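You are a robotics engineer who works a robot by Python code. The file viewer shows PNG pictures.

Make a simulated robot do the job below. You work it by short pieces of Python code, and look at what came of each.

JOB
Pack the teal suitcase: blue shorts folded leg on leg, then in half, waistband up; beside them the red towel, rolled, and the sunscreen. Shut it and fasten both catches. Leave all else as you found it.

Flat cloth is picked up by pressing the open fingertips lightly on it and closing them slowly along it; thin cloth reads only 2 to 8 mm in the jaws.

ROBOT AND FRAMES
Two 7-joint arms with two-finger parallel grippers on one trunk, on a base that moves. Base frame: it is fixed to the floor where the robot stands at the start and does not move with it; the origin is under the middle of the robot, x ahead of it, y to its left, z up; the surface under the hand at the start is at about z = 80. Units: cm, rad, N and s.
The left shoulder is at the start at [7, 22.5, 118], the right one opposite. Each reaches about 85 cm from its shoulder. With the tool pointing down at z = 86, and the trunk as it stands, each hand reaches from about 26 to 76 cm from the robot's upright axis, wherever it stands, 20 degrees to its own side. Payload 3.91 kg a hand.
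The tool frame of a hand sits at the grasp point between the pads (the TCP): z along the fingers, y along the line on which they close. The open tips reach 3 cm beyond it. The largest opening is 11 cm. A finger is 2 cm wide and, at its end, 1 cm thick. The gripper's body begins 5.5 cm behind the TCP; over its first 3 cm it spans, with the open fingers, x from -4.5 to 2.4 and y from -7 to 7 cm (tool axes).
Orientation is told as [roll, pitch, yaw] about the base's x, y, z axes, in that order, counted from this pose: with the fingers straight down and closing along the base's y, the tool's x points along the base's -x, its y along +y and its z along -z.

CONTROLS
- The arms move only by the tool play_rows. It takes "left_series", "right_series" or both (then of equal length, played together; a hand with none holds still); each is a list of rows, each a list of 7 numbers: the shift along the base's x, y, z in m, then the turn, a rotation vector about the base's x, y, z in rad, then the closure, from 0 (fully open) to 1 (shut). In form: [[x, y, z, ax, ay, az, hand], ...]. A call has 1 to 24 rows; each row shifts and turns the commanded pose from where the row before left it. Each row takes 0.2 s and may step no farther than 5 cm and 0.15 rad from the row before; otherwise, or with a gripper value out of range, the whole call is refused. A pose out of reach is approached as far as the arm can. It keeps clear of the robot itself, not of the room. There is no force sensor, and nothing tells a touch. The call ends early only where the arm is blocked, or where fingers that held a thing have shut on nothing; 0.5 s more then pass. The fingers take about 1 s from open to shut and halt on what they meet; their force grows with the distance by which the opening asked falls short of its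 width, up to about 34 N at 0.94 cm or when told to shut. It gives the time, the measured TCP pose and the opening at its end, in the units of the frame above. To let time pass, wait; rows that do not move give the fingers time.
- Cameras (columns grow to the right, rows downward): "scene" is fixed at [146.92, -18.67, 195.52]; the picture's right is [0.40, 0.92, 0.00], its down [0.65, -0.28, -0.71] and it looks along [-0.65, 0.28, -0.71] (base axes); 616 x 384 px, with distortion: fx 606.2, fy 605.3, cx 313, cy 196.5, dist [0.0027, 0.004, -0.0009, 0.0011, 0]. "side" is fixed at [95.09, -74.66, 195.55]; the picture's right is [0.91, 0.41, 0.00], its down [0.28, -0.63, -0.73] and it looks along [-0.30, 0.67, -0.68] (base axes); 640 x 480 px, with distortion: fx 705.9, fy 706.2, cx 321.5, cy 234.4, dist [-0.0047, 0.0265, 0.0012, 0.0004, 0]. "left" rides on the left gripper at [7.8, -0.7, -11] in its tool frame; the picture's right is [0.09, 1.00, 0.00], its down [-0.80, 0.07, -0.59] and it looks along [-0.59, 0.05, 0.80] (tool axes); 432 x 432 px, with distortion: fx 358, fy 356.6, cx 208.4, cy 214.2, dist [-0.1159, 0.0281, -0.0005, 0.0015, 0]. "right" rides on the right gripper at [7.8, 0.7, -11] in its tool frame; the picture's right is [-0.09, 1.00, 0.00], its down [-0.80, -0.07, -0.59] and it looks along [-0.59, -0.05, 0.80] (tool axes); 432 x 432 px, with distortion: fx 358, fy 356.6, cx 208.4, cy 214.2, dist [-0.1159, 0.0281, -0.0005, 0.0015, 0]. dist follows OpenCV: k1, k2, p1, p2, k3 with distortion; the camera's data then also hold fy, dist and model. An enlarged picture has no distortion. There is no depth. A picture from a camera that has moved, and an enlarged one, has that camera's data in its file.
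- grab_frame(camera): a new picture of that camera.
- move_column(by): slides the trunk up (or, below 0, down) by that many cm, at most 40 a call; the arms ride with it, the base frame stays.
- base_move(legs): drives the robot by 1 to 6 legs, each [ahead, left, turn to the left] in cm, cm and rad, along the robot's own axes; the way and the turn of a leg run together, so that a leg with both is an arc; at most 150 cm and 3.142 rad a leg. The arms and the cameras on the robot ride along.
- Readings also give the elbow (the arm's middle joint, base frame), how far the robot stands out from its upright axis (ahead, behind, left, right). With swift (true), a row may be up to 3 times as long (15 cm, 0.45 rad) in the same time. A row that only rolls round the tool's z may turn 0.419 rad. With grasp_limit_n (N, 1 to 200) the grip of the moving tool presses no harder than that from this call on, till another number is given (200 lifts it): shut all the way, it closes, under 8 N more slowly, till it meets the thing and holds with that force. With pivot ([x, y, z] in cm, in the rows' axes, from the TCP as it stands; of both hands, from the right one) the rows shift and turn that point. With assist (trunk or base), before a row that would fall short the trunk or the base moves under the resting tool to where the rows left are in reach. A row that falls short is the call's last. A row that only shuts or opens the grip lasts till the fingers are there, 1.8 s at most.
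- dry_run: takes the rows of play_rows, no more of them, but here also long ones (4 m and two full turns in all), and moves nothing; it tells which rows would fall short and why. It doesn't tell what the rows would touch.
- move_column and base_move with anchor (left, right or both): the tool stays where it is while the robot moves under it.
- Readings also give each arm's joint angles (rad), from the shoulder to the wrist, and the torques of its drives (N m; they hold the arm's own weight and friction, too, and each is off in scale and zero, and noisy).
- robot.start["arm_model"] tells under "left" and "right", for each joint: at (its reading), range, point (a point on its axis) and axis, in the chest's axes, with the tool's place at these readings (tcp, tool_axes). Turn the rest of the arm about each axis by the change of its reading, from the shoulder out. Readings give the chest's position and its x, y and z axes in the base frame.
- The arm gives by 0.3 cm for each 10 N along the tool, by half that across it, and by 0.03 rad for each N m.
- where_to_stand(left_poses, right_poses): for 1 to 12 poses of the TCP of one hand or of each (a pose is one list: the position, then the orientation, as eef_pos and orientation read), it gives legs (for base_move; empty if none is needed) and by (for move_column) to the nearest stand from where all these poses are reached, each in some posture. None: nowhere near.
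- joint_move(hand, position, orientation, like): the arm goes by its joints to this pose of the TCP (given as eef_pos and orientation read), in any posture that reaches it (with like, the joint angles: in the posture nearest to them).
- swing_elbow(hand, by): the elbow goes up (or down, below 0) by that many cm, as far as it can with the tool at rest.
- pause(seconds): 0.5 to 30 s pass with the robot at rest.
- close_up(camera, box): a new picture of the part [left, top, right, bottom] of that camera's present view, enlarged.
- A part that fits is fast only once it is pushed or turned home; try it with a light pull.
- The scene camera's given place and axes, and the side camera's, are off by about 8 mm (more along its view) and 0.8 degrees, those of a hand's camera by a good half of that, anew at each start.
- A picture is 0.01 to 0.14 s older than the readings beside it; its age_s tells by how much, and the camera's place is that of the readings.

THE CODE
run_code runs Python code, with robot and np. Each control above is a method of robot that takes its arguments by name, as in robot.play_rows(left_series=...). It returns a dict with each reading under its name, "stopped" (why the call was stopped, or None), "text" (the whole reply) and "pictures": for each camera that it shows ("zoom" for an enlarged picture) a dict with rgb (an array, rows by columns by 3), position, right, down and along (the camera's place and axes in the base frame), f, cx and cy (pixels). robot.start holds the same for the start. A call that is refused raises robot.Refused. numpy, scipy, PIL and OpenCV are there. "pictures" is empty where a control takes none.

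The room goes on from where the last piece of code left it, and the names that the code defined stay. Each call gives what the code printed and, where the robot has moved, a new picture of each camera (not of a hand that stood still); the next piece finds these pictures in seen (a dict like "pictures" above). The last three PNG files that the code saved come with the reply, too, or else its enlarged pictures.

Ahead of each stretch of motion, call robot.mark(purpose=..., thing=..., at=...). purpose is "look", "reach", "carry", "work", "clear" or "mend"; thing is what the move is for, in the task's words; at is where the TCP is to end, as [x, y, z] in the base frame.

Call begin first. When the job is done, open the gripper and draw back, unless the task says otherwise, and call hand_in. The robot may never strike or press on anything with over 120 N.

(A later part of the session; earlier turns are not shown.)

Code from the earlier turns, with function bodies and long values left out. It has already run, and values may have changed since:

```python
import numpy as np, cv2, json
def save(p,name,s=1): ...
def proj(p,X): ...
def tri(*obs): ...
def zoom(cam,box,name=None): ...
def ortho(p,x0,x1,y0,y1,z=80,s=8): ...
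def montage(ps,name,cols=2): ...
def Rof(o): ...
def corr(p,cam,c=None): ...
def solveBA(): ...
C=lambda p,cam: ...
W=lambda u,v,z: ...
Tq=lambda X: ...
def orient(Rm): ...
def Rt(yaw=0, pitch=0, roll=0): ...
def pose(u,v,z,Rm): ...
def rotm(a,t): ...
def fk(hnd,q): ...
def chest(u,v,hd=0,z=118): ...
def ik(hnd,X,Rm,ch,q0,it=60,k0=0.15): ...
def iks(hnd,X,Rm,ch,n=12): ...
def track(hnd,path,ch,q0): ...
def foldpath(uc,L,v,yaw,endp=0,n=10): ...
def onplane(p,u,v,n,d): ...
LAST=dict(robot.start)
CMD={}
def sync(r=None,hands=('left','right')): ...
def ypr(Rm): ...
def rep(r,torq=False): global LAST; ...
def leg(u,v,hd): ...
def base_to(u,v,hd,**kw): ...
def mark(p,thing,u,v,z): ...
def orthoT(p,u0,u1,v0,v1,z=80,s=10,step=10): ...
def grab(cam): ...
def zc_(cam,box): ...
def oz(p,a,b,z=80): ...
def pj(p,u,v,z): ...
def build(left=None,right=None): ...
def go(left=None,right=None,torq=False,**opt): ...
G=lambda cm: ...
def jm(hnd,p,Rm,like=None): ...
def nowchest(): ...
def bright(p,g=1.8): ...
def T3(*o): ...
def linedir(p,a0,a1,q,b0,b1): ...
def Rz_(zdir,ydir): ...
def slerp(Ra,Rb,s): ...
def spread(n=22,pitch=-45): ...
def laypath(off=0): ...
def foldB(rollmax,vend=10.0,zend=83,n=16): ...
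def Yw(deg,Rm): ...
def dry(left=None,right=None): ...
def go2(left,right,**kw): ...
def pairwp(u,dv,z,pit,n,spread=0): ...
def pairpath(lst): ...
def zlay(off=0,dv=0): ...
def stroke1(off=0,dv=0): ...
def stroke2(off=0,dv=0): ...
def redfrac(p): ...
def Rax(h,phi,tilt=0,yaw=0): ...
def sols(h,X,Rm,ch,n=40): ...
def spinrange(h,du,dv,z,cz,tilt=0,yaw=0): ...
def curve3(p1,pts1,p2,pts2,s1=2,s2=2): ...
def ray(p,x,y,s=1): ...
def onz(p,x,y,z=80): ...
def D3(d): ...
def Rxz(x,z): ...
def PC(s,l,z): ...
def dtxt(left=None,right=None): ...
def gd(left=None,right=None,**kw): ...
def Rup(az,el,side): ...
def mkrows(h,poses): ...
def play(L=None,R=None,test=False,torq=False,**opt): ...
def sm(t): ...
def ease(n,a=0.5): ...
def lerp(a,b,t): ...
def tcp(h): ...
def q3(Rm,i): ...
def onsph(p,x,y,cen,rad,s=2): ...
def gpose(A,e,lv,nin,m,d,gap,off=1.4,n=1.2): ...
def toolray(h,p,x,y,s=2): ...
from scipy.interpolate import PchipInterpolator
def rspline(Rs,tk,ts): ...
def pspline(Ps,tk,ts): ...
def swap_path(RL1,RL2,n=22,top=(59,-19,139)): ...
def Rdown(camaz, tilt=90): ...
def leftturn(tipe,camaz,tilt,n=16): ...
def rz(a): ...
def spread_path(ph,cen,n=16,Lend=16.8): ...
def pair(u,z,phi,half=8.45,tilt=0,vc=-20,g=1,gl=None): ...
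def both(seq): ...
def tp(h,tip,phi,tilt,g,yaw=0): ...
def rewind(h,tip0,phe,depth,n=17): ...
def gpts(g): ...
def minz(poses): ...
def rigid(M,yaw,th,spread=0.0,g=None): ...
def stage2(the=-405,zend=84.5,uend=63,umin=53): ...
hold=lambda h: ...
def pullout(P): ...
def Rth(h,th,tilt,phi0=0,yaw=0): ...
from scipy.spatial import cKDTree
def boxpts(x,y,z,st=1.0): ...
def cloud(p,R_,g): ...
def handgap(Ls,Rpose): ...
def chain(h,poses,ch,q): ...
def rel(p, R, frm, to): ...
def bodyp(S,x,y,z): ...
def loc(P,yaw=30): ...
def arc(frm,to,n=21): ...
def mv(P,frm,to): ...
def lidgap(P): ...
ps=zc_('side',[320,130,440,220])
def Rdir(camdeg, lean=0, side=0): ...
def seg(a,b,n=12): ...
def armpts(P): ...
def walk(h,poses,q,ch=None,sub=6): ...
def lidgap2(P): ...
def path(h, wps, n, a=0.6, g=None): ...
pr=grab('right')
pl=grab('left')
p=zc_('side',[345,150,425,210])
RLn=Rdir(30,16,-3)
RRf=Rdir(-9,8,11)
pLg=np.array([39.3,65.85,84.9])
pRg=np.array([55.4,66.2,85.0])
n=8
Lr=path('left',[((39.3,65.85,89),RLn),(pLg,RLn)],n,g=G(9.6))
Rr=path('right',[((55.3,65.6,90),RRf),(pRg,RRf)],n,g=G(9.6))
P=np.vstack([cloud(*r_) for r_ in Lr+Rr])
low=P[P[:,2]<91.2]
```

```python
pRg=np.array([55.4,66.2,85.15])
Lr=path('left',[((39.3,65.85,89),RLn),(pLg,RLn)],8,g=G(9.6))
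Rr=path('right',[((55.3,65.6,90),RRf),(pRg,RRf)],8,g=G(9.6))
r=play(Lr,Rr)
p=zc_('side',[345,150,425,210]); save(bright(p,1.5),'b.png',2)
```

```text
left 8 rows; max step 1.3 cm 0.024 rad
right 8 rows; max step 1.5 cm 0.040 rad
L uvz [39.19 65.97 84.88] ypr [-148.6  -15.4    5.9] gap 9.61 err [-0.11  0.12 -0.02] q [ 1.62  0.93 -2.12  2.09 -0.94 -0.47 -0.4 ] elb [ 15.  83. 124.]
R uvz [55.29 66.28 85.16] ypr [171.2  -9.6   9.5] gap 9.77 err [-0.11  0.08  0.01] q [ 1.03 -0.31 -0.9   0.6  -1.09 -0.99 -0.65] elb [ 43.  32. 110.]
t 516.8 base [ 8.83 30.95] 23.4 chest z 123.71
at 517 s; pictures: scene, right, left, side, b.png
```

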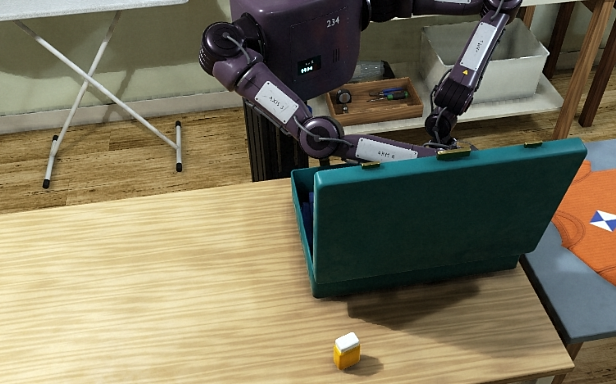

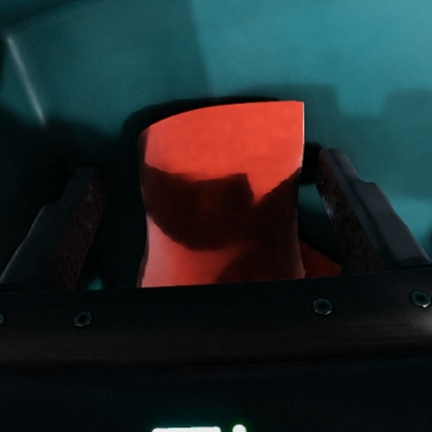

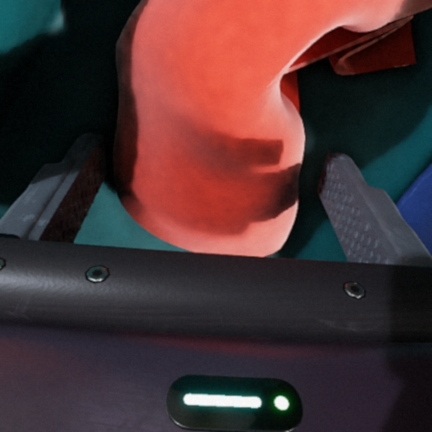

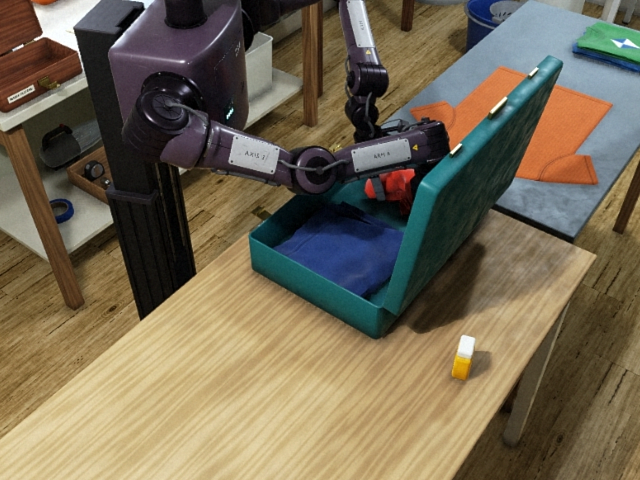

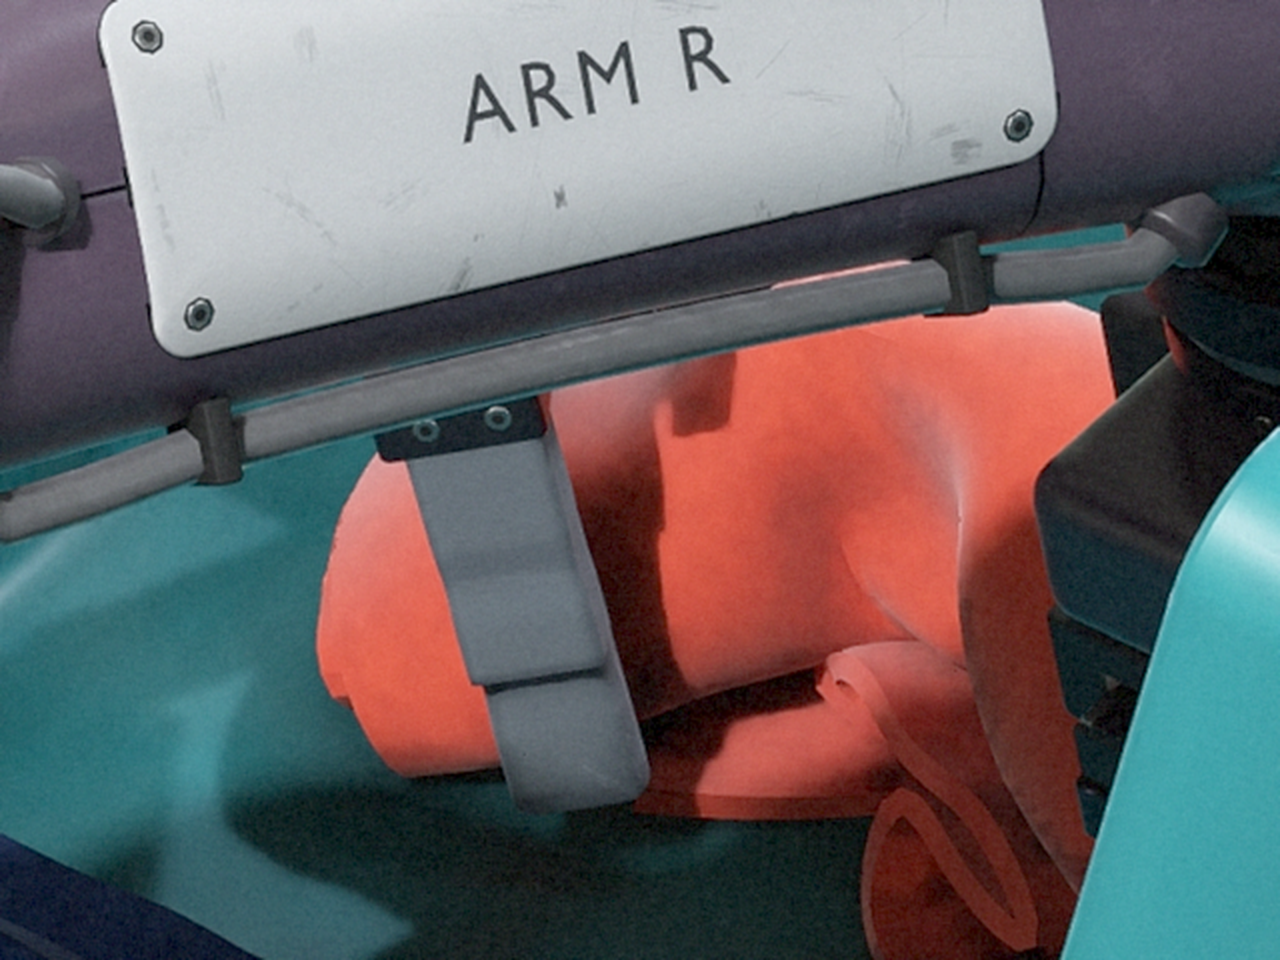

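```python
Lr=[];Rr=[]
for g,dz in ((7,-0.1),(4,-0.25),(0.8,-0.4),(0.8,-0.4),(0.8,-0.4)):
    Lr.append((pLg,RLn,G(g))); Rr.append((pRg+np.array([0,0,dz]),RRf,G(g)))
r=play(Lr,Rr,grasp_limit_n=5)
p=zc_('side',[345,150,425,210]); save(bright(p,1.5),'b.png',2)
```

```text
left 5 rows; max step 0.0 cm 0.000 rad
right 5 rows; max step 0.2 cm 0.000 rad
L uvz [39.25 65.92 84.91] ypr [-148.6  -15.2    5.8] gap 6.85 err [-0.05  0.07  0.01] q [ 1.62  0.93 -2.12  2.09 -0.94 -0.47 -0.39] elb [ 15.  83. 124.]
R uvz [55.39 66.3  84.82] ypr [171.1  -9.5   9.4] gap 7.07 err [-0.01  0.1   0.07] q [ 1.03 -0.32 -0.91  0.58 -1.08 -0.98 -0.67] elb [ 42.  32. 110.]
t 519.0 base [ 8.83 30.95] 23.4 chest z 123.72
at 519 s; pictures: scene, right, left, side, b.png
```

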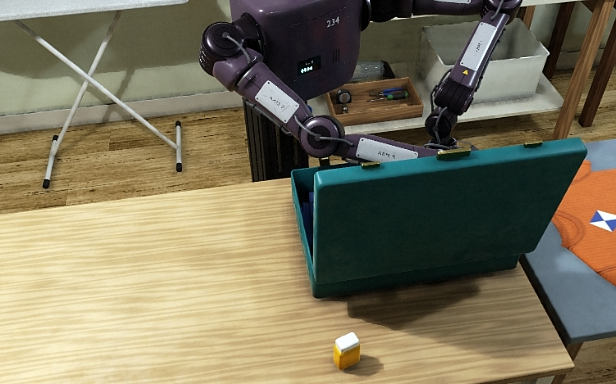

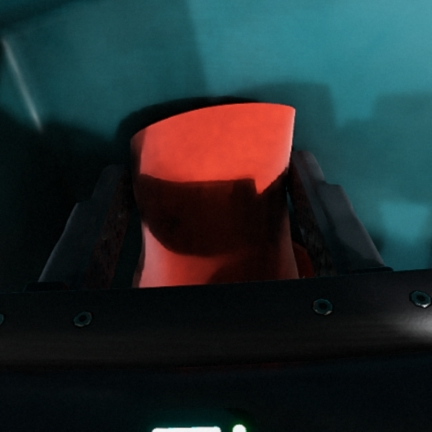

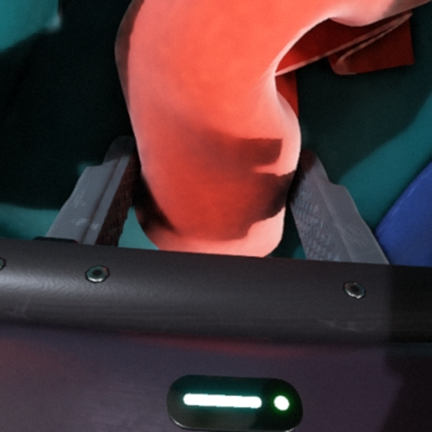

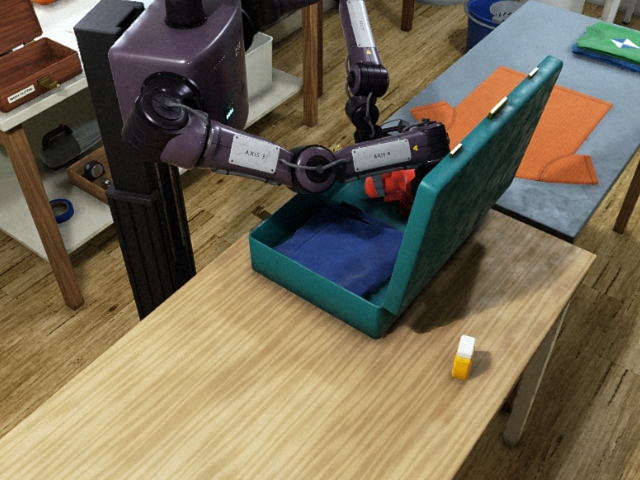

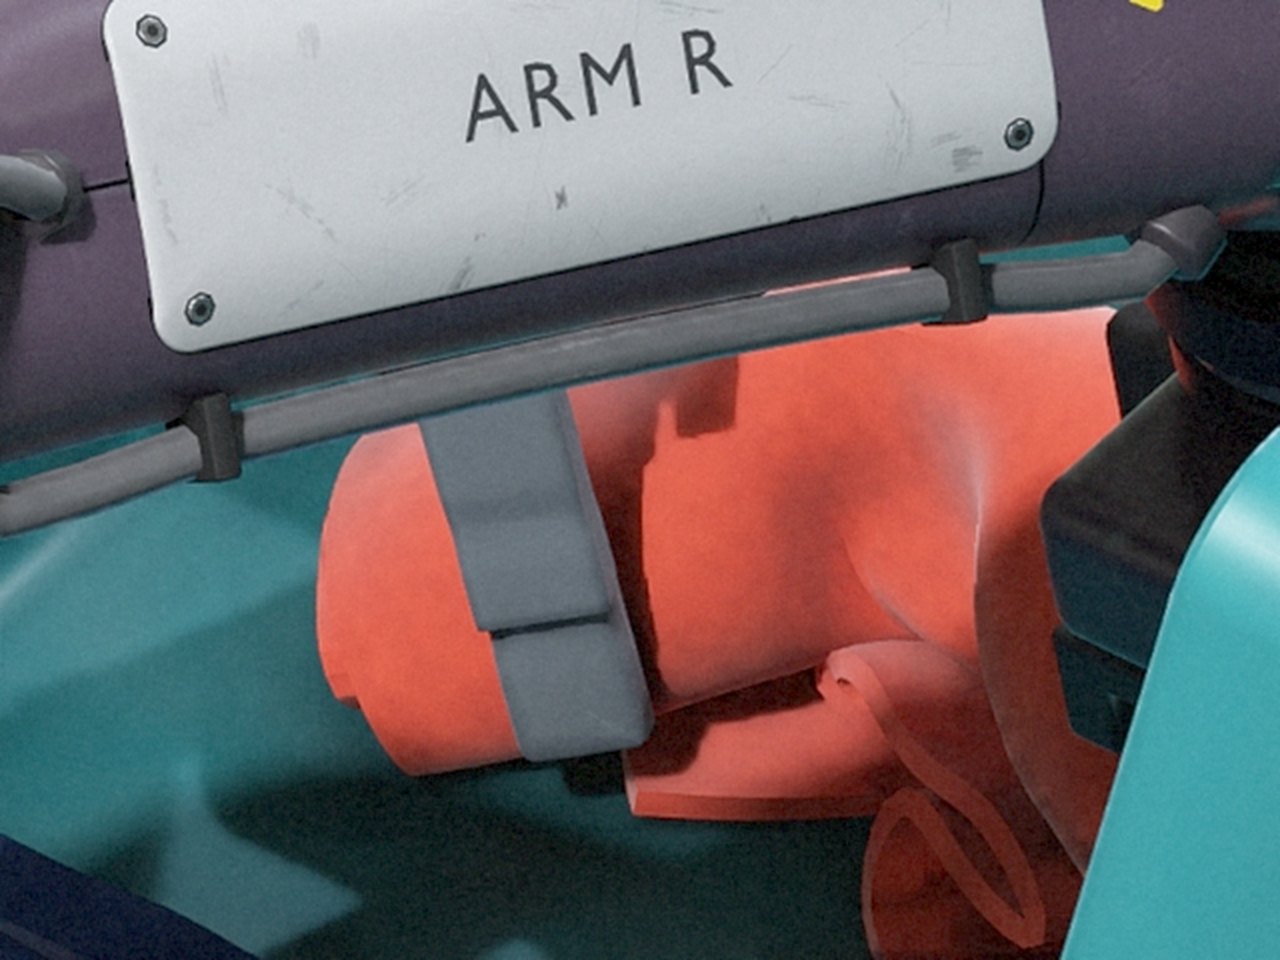

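```python
r=robot.pause(seconds=2.5); LAST.update(r); rep(r)
p=zc_('side',[345,150,425,210]); save(bright(p,1.5),'b.png',2)
save(bright(grab('right'),1.6),'a.png',2); save(bright(grab('left'),1.3),'c.png',2)
```

```text
L uvz [39.23 65.97 84.95] ypr [-148.8  -15.2    5.8] gap 2.05 err [-0.07  0.12  0.05] q [ 1.61  0.93 -2.12  2.09 -0.95 -0.47 -0.4 ] elb [ 15.  83. 124.]
R uvz [55.31 66.34 84.79] ypr [171.1  -9.7   9.3] gap 2.42 err [-0.09  0.14  0.04] q [ 1.03 -0.32 -0.91  0.58 -1.08 -0.98 -0.67] elb [ 42.  32. 110.]
t 523.8 base [ 8.83 30.95] 23.4 chest z 123.72
at 524 s; pictures: scene, right, left, side, b.png, a.png, c.png
```

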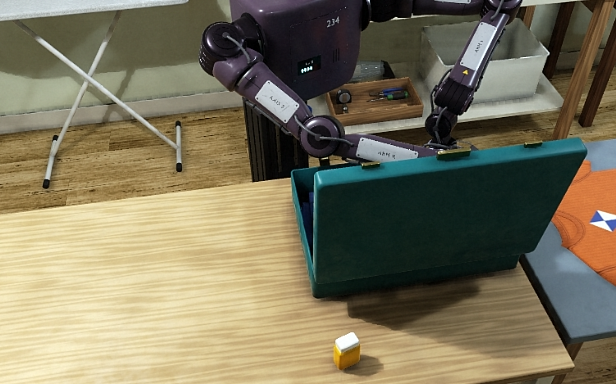

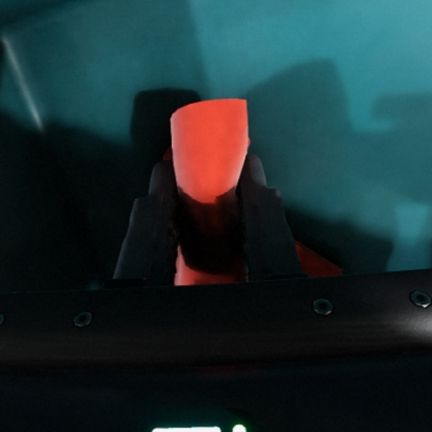

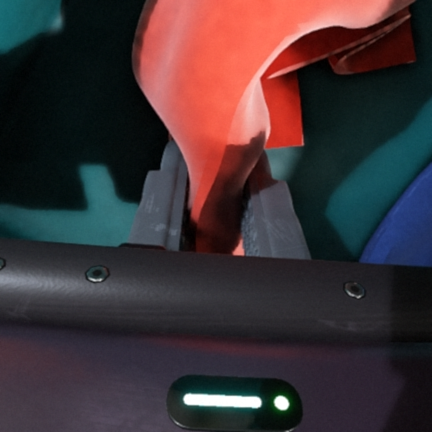

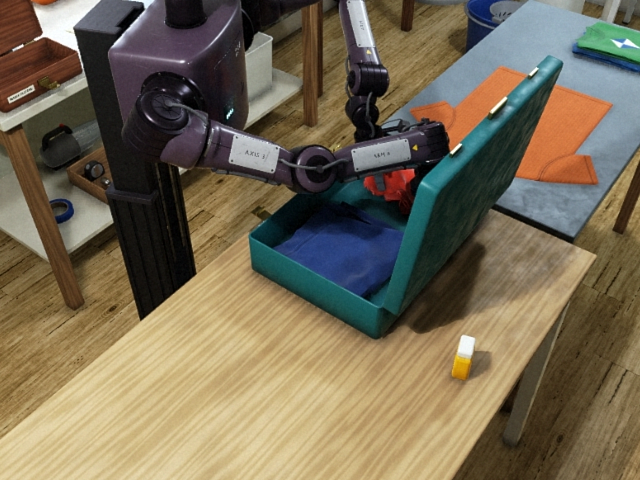

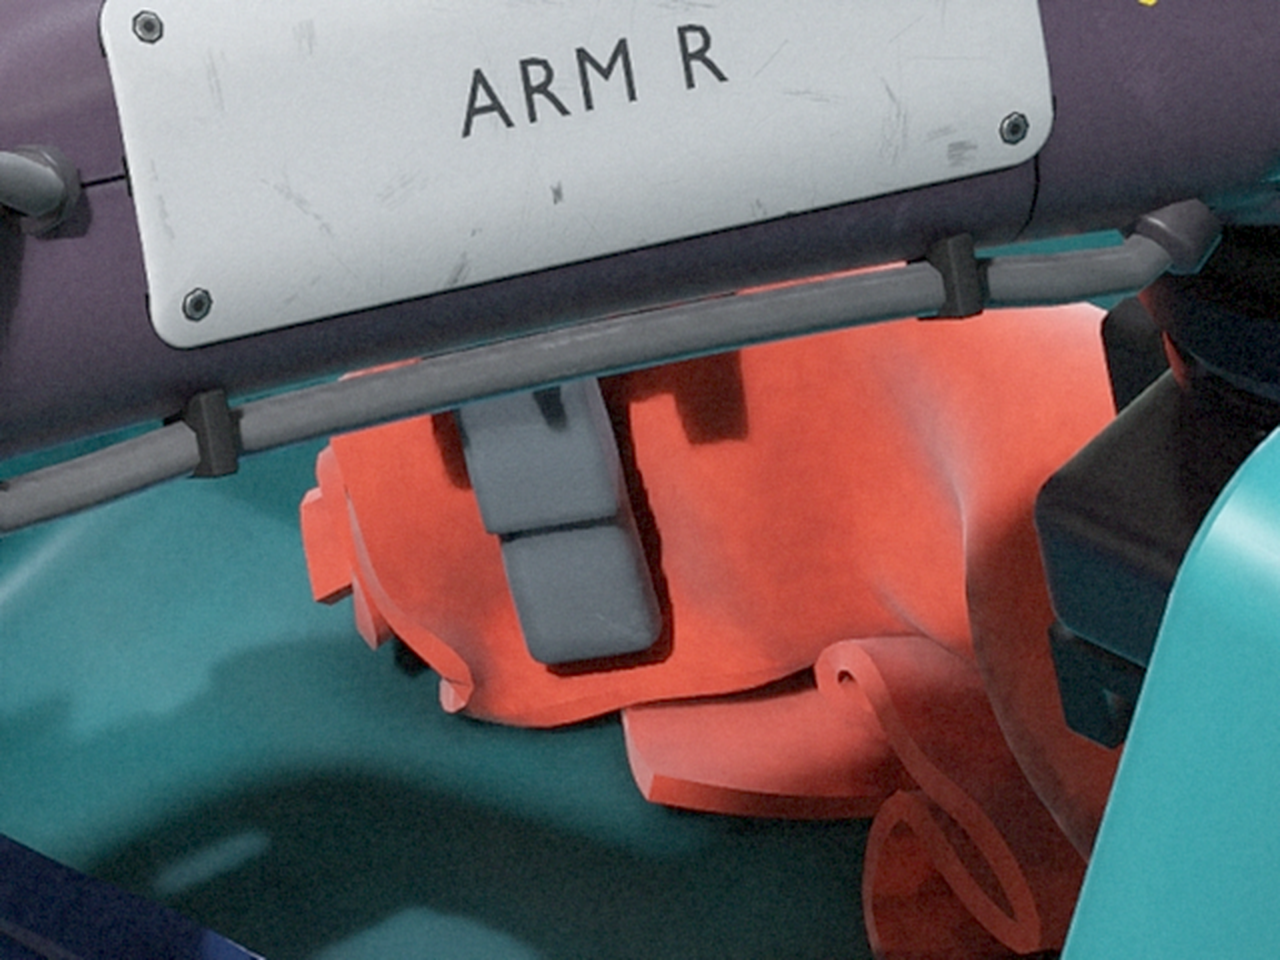

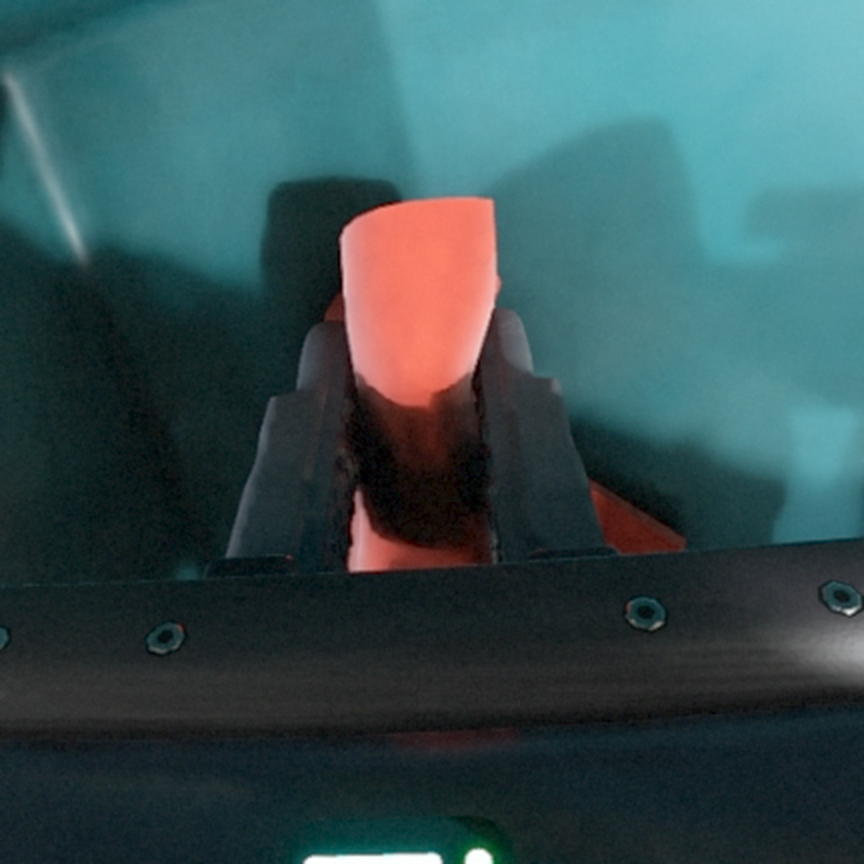

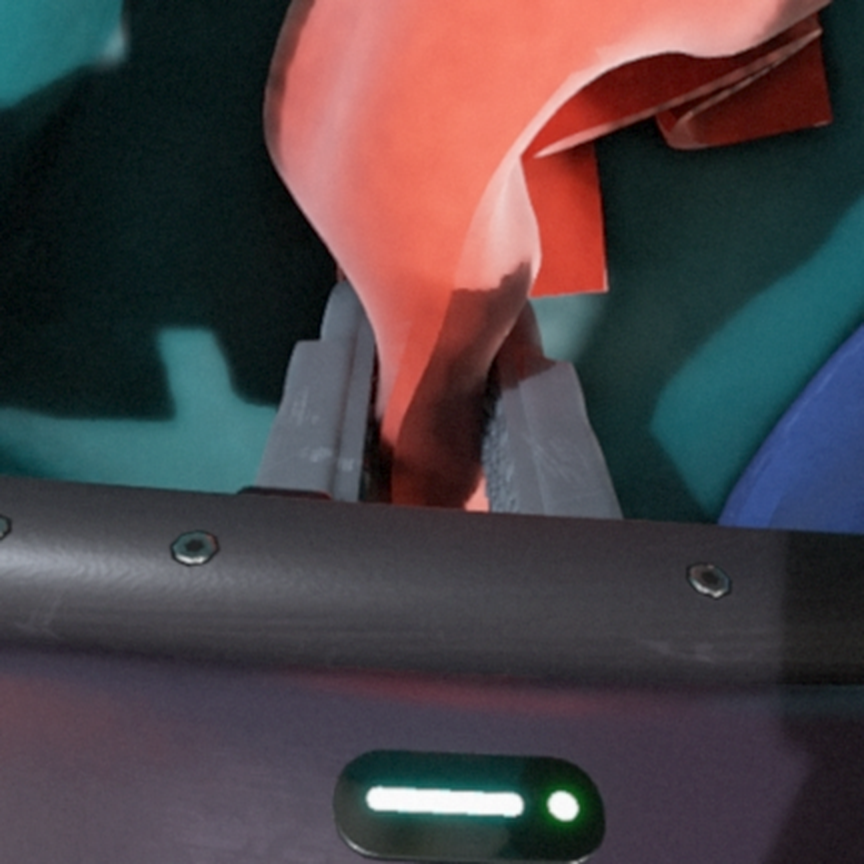

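```python
RLs=Rdir(0,2,-3); RRs=Rdir(0,15,11)
n=14
Lr=path('left',[((38.2,65.3,89.5),Rdir(17,10,-3)),((37.2,62,93.8),Rdir(3,3,-3)),((37,58,96),RLs)],n,0.6)
Rr=path('right',[((56.2,65.3,89.5),Rdir(-4,11,11)),((57.2,62,93.8),Rdir(-1,14,11)),((57.4,58,96),RRs)],n,0.6)
print('hands',[float(handgap([Lr[i]],Rr[i])[0]) for i in range(len(Lr))])
print('lid',[round(float(lidgap2(cloud(*r_))),1) for r_ in Rr])
print('dist',[round(float(np.linalg.norm(a[0]-b[0])),1) for a,b in zip(Lr,Rr)])
print('dz',[round(float(a[0][2]-b[0][2]),1) for a,b in zip(Lr,Rr)])
P=np.vstack([cloud(*r_) for r_ in Lr+Rr]); low=P[P[:,2]<91.2]; print('below rim: v max',low[:,1].max(),'u',low[:,0].min(),low[:,0].max())
play(Lr,Rr,test=True)
```

```text
hands [3.8, 3.7, 3.7, 3.6, 3.5, 3.4, 3.4, 3.4, 3.2, 3.0, 3.0, 3.0, 3.0, 2.9]
lid [2.0, 2.0, 2.1, 2.2, 2.3, 2.4, 2.4, 2.4, 2.5, 2.6, 2.6, 2.7, 2.7, 2.8]
dist [16.3, 16.6, 17.0, 17.4, 17.9, 18.4, 19.0, 19.5, 19.9, 20.1, 20.3, 20.3, 20.4, 20.4]
dz [0.1, -0.0, -0.1, -0.2, -0.3, -0.4, -0.5, -0.5, -0.5, -0.4, -0.3, -0.2, -0.1, 0.0]
below rim: v max 72.21691116237439 u 32.35781239677302 58.893508984739256
left 14 rows; max step 1.4 cm 0.066 rad
right 14 rows; max step 1.5 cm 0.024 rad
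every row is in reach
at 524 s; pictures: scene, side
```

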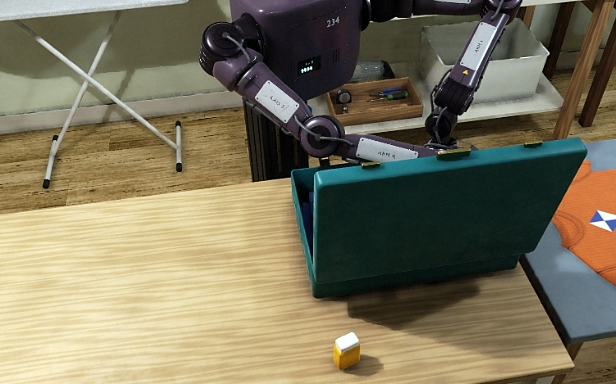

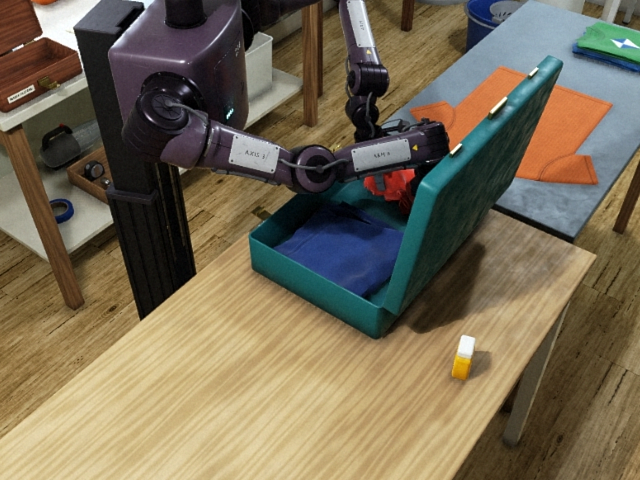

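```python
mark('mend','red towel',37,58,96)
r=play(Lr,Rr)
p=zc_('side',[320,130,440,220]); save(bright(p,1.5),'b.png',2)
save(bright(grab('right'),1.5),'a.png',2); save(bright(grab('left'),1.3),'c.png',2)
```

```text
left 14 rows; max step 1.4 cm 0.066 rad
right 14 rows; max step 1.5 cm 0.024 rad
L uvz [36.92 58.18 96.04] ypr [-179.9   -2.1   -3.1] gap 1.83 err [-0.08  0.18  0.04] q [ 1.89  0.79 -1.96  2.24 -1.24  0.07 -0.56] elb [ 18.  81. 130.]
R uvz [57.22 58.03 96.14] ypr [-179.9  -14.6   10.7] gap 2.39 err [-0.18  0.03  0.14] q [ 1.41  0.06 -1.4   1.25 -1.47 -0.46 -0.03] elb [ 51.  24. 119.]
t 527.6 base [ 8.83 30.95] 23.4 chest z 123.54
at 529 s; pictures: scene, right, left, side, b.png, a.png, c.png
```

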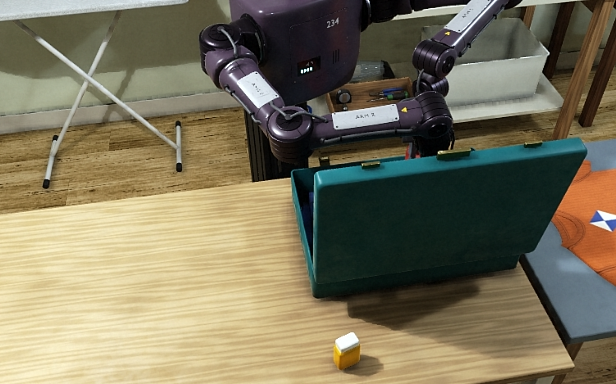

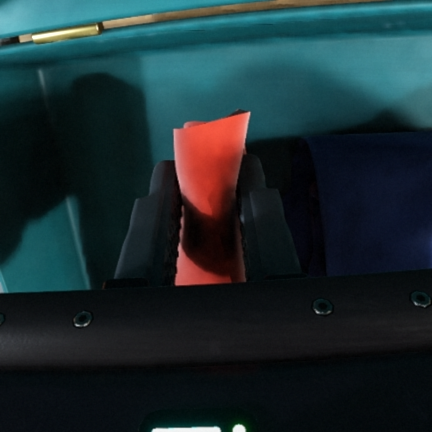

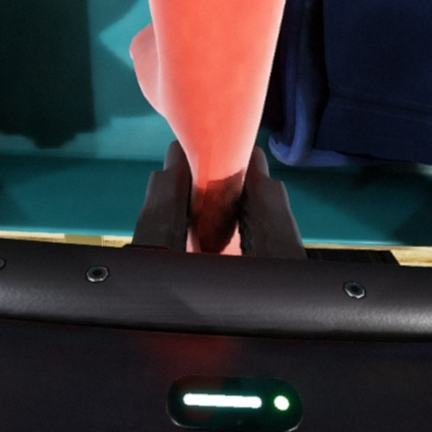

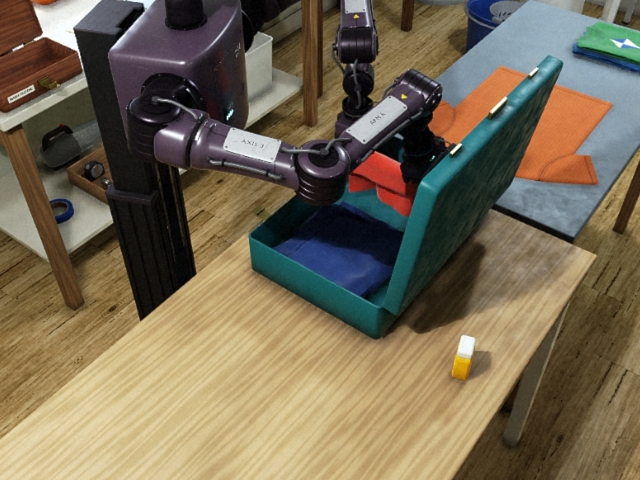

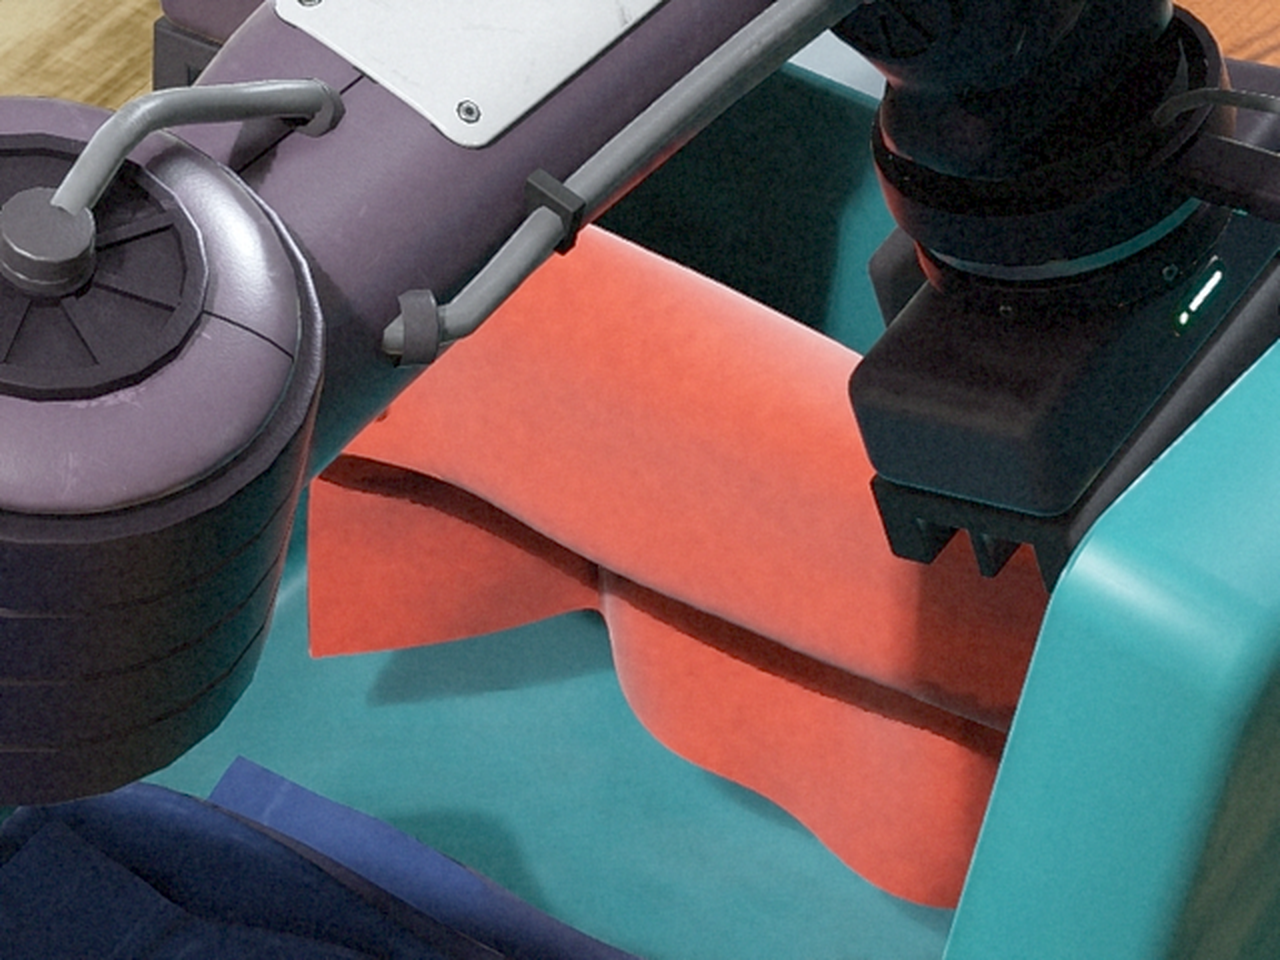

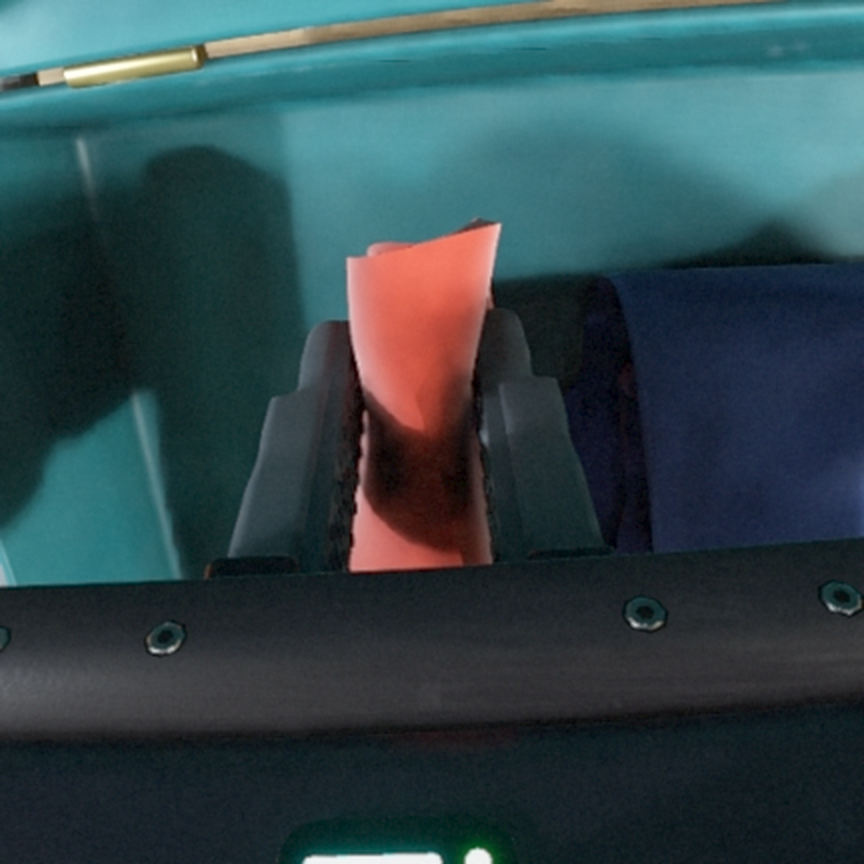

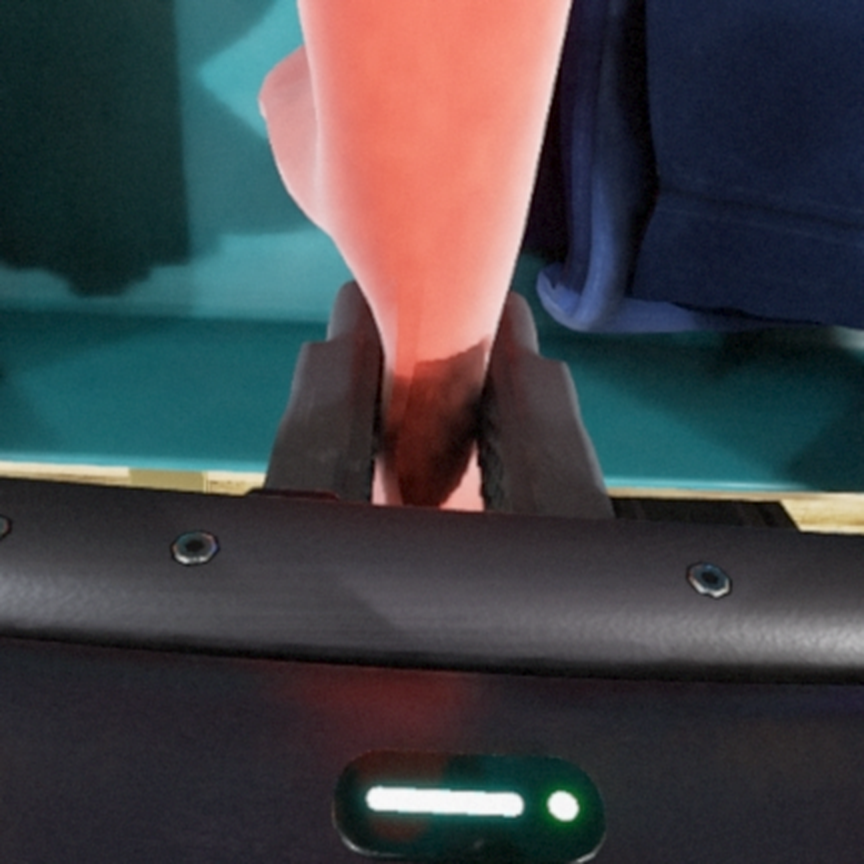

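```python
for nm,(x,y) in [('near corner',(312,657)),('wave',(598,608)),('low',(650,735)),('far',(950,908))]:
    print(nm,[np.round(oz(p,x/2,y/2,z),1) for z in (81,82,83,84,85)])
pl=grab('left'); print('wave',[np.round(oz(pl,131,52,z),1) for z in (81,83,85)],T3((p,598,608,2),(pl,262,105,2)))
def lay(wl):
    L_=[((37-0.2*k_,v,z),Rdir(0,ll,sl)) for (v,z,ll,sl,lr,sr,k_) in wl]
    R_=[((57.4+0.2*k_,v,z),Rdir(0,lr,sr)) for (v,z,ll,sl,lr,sr,k_) in wl]
    return L_,R_
wl=[(55.8,94.8,-5,-3,18,11,1),(57,92.3,-6,-3,18,11,1),(61.5,88.8,-4,0,17,14,1),(65.3,86,-2,8,15,22,1),(63.6,85.3,0,22,15,35,1)]
L_,R_=lay(wl)
for a,b in zip(L_,R_):
    print(handgap([(a[0],a[1],G(2))],(b[0],b[1],G(2))),round(lidgap2(cloud(b[0],b[1],G(2))),1),round(cloud(a[0],a[1],G(2))[:,0].min(),1))
oL=walk('left',[(tcp('left'),CMD['left'][1])]+L_,np.array(LAST['left_joint angles'])); oR=walk('right',[(tcp('right'),CMD['right'][1])]+R_,np.array(LAST['right_joint angles']))
for a,b in zip(oL,oR): print(np.round(a[0],2),np.round(b[0],2),'axis gap %.1f'%cKDTree(armpts(a[3])).query(armpts(b[3]))[0].min())
```

```text
near corner [array([33.8, 61. , 81. ]), array([34.4, 60.1, 82. ]), array([35.1, 59.1, 83. ]), array([35.8, 58.1, 84. ]), array([36.4, 57.1, 85. ])]
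wave [array([38.2, 66.6, 81. ]), array([38.8, 65.5, 82. ]), array([39.5, 64.5, 83. ]), array([40.1, 63.4, 84. ]), array([40.7, 62.4, 85. ])]
low [array([41.7, 63.4, 81. ]), array([42.3, 62.4, 82. ]), array([42.9, 61.4, 83. ]), array([43.5, 60.4, 84. ]), array([44.1, 59.4, 85. ])]
far [array([50.5, 62.4, 81. ]), array([51. , 61.4, 82. ]), array([51.5, 60.4, 83. ]), array([52. , 59.4, 84. ]), array([52.6, 58.4, 85. ])]
wave [array([39.4, 63.2, 81. ]), array([39.8, 62.9, 83. ]), array([40.1, 62.7, 85. ])] (array([40.2 , 62.81, 84.54]), [0.21, 0.21])
[1.4] 3.1 32.8
[1.2] 2.8 32.9
[1.8] 2.0 32.7
[2.6] 1.1 32.5
[2.9] 0.8 32.3
[ 1.87  0.62 -2.    2.13 -1.23  0.18 -0.51] [ 1.61  0.13 -1.75  1.41 -1.26 -0.27  0.13] axis gap 14.1
[ 1.82  0.63 -2.04  2.08 -1.21  0.14 -0.57] [ 1.6   0.08 -1.83  1.34 -1.18 -0.25  0.13] axis gap 13.7
[ 1.73  0.72 -2.06  2.03 -1.22 -0.01 -0.71] [ 1.47 -0.04 -1.78  1.12 -1.1  -0.3   0.  ] axis gap 14.7
[ 1.64  0.73 -2.07  1.98 -1.26 -0.19 -0.75] [ 1.31 -0.05 -1.66  1.   -0.93 -0.37 -0.19] axis gap 15.9
[ 1.67  0.44 -2.19  1.98 -1.36 -0.31 -0.43] [ 1.16  0.19 -1.57  1.27 -0.66 -0.47 -0.34] axis gap 16.5
at 529 s; pictures: none, as the robot has not moved
```

```python
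def path2(wl,n,a=0.4):
    # both hands on a common time base; wl rows: (v,z,leanL,sideL,leanR,sideR,spread)
    A=np.array(wl,float); d=np.r_[0,np.cumsum(np.maximum(np.linalg.norm(np.diff(A[:,:2],axis=0),axis=1),np.abs(np.diff(A[:,3]))*0.2))]
    X=PchipInterpolator(d/d[-1],A,axis=0)(np.clip(ease(n,a),0,1))
    L_,R_=lay([tuple(x) for x in X])
    return [(p,R,G(0.8)) for p,R in L_],[(p,R,G(0.8)) for p,R in R_]
wl=[(58,96,2,-3,15,11,0),(56,95,-2,-3,16.5,11,1),(56.6,92.8,-3,-3,17,11,1),(61.3,88.9,-3,0,17,14,1),(65.4,86,-2,8,15,22,1)]
Lr,Rr=path2(wl,16)
print('hands',[float(handgap([Lr[i]],Rr[i])[0]) for i in range(len(Lr))])
mark('mend','red towel',36.8,65.4,86)
r=play(Lr,Rr)
p=zc_('side',[320,130,440,220]); save(bright(p,1.5),'b.png',2)
save(bright(grab('right'),1.5),'a.png',2); save(bright(grab('left'),1.3),'c.png',2)
```

```text
hands [2.6, 2.4, 2.1, 2.0, 1.9, 1.9, 1.9, 1.9, 1.9, 1.9, 1.9, 2.0, 2.1, 2.3, 2.4, 2.6]
left 16 rows; max step 1.3 cm 0.029 rad
right 16 rows; max step 1.3 cm 0.030 rad
L uvz [36.75 65.54 86.04] ypr [-180.     2.1    7.9] gap 1.83 err [-0.05  0.14  0.04] q [ 1.72  0.72 -2.16  2.   -1.2  -0.17 -0.73] elb [ 21.  80. 126.]
R uvz [57.53 65.43 86.08] ypr [-180.   -14.7   21.5] gap 2.29 err [-0.07  0.03  0.08] q [ 1.32 -0.07 -1.66  1.   -0.94 -0.38 -0.18] elb [ 49.  28. 116.]
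t 532.3 base [ 8.83 30.95] 23.4 chest z 123.73
at 532 s; pictures: scene, right, left, side, b.png, a.png, c.png
```

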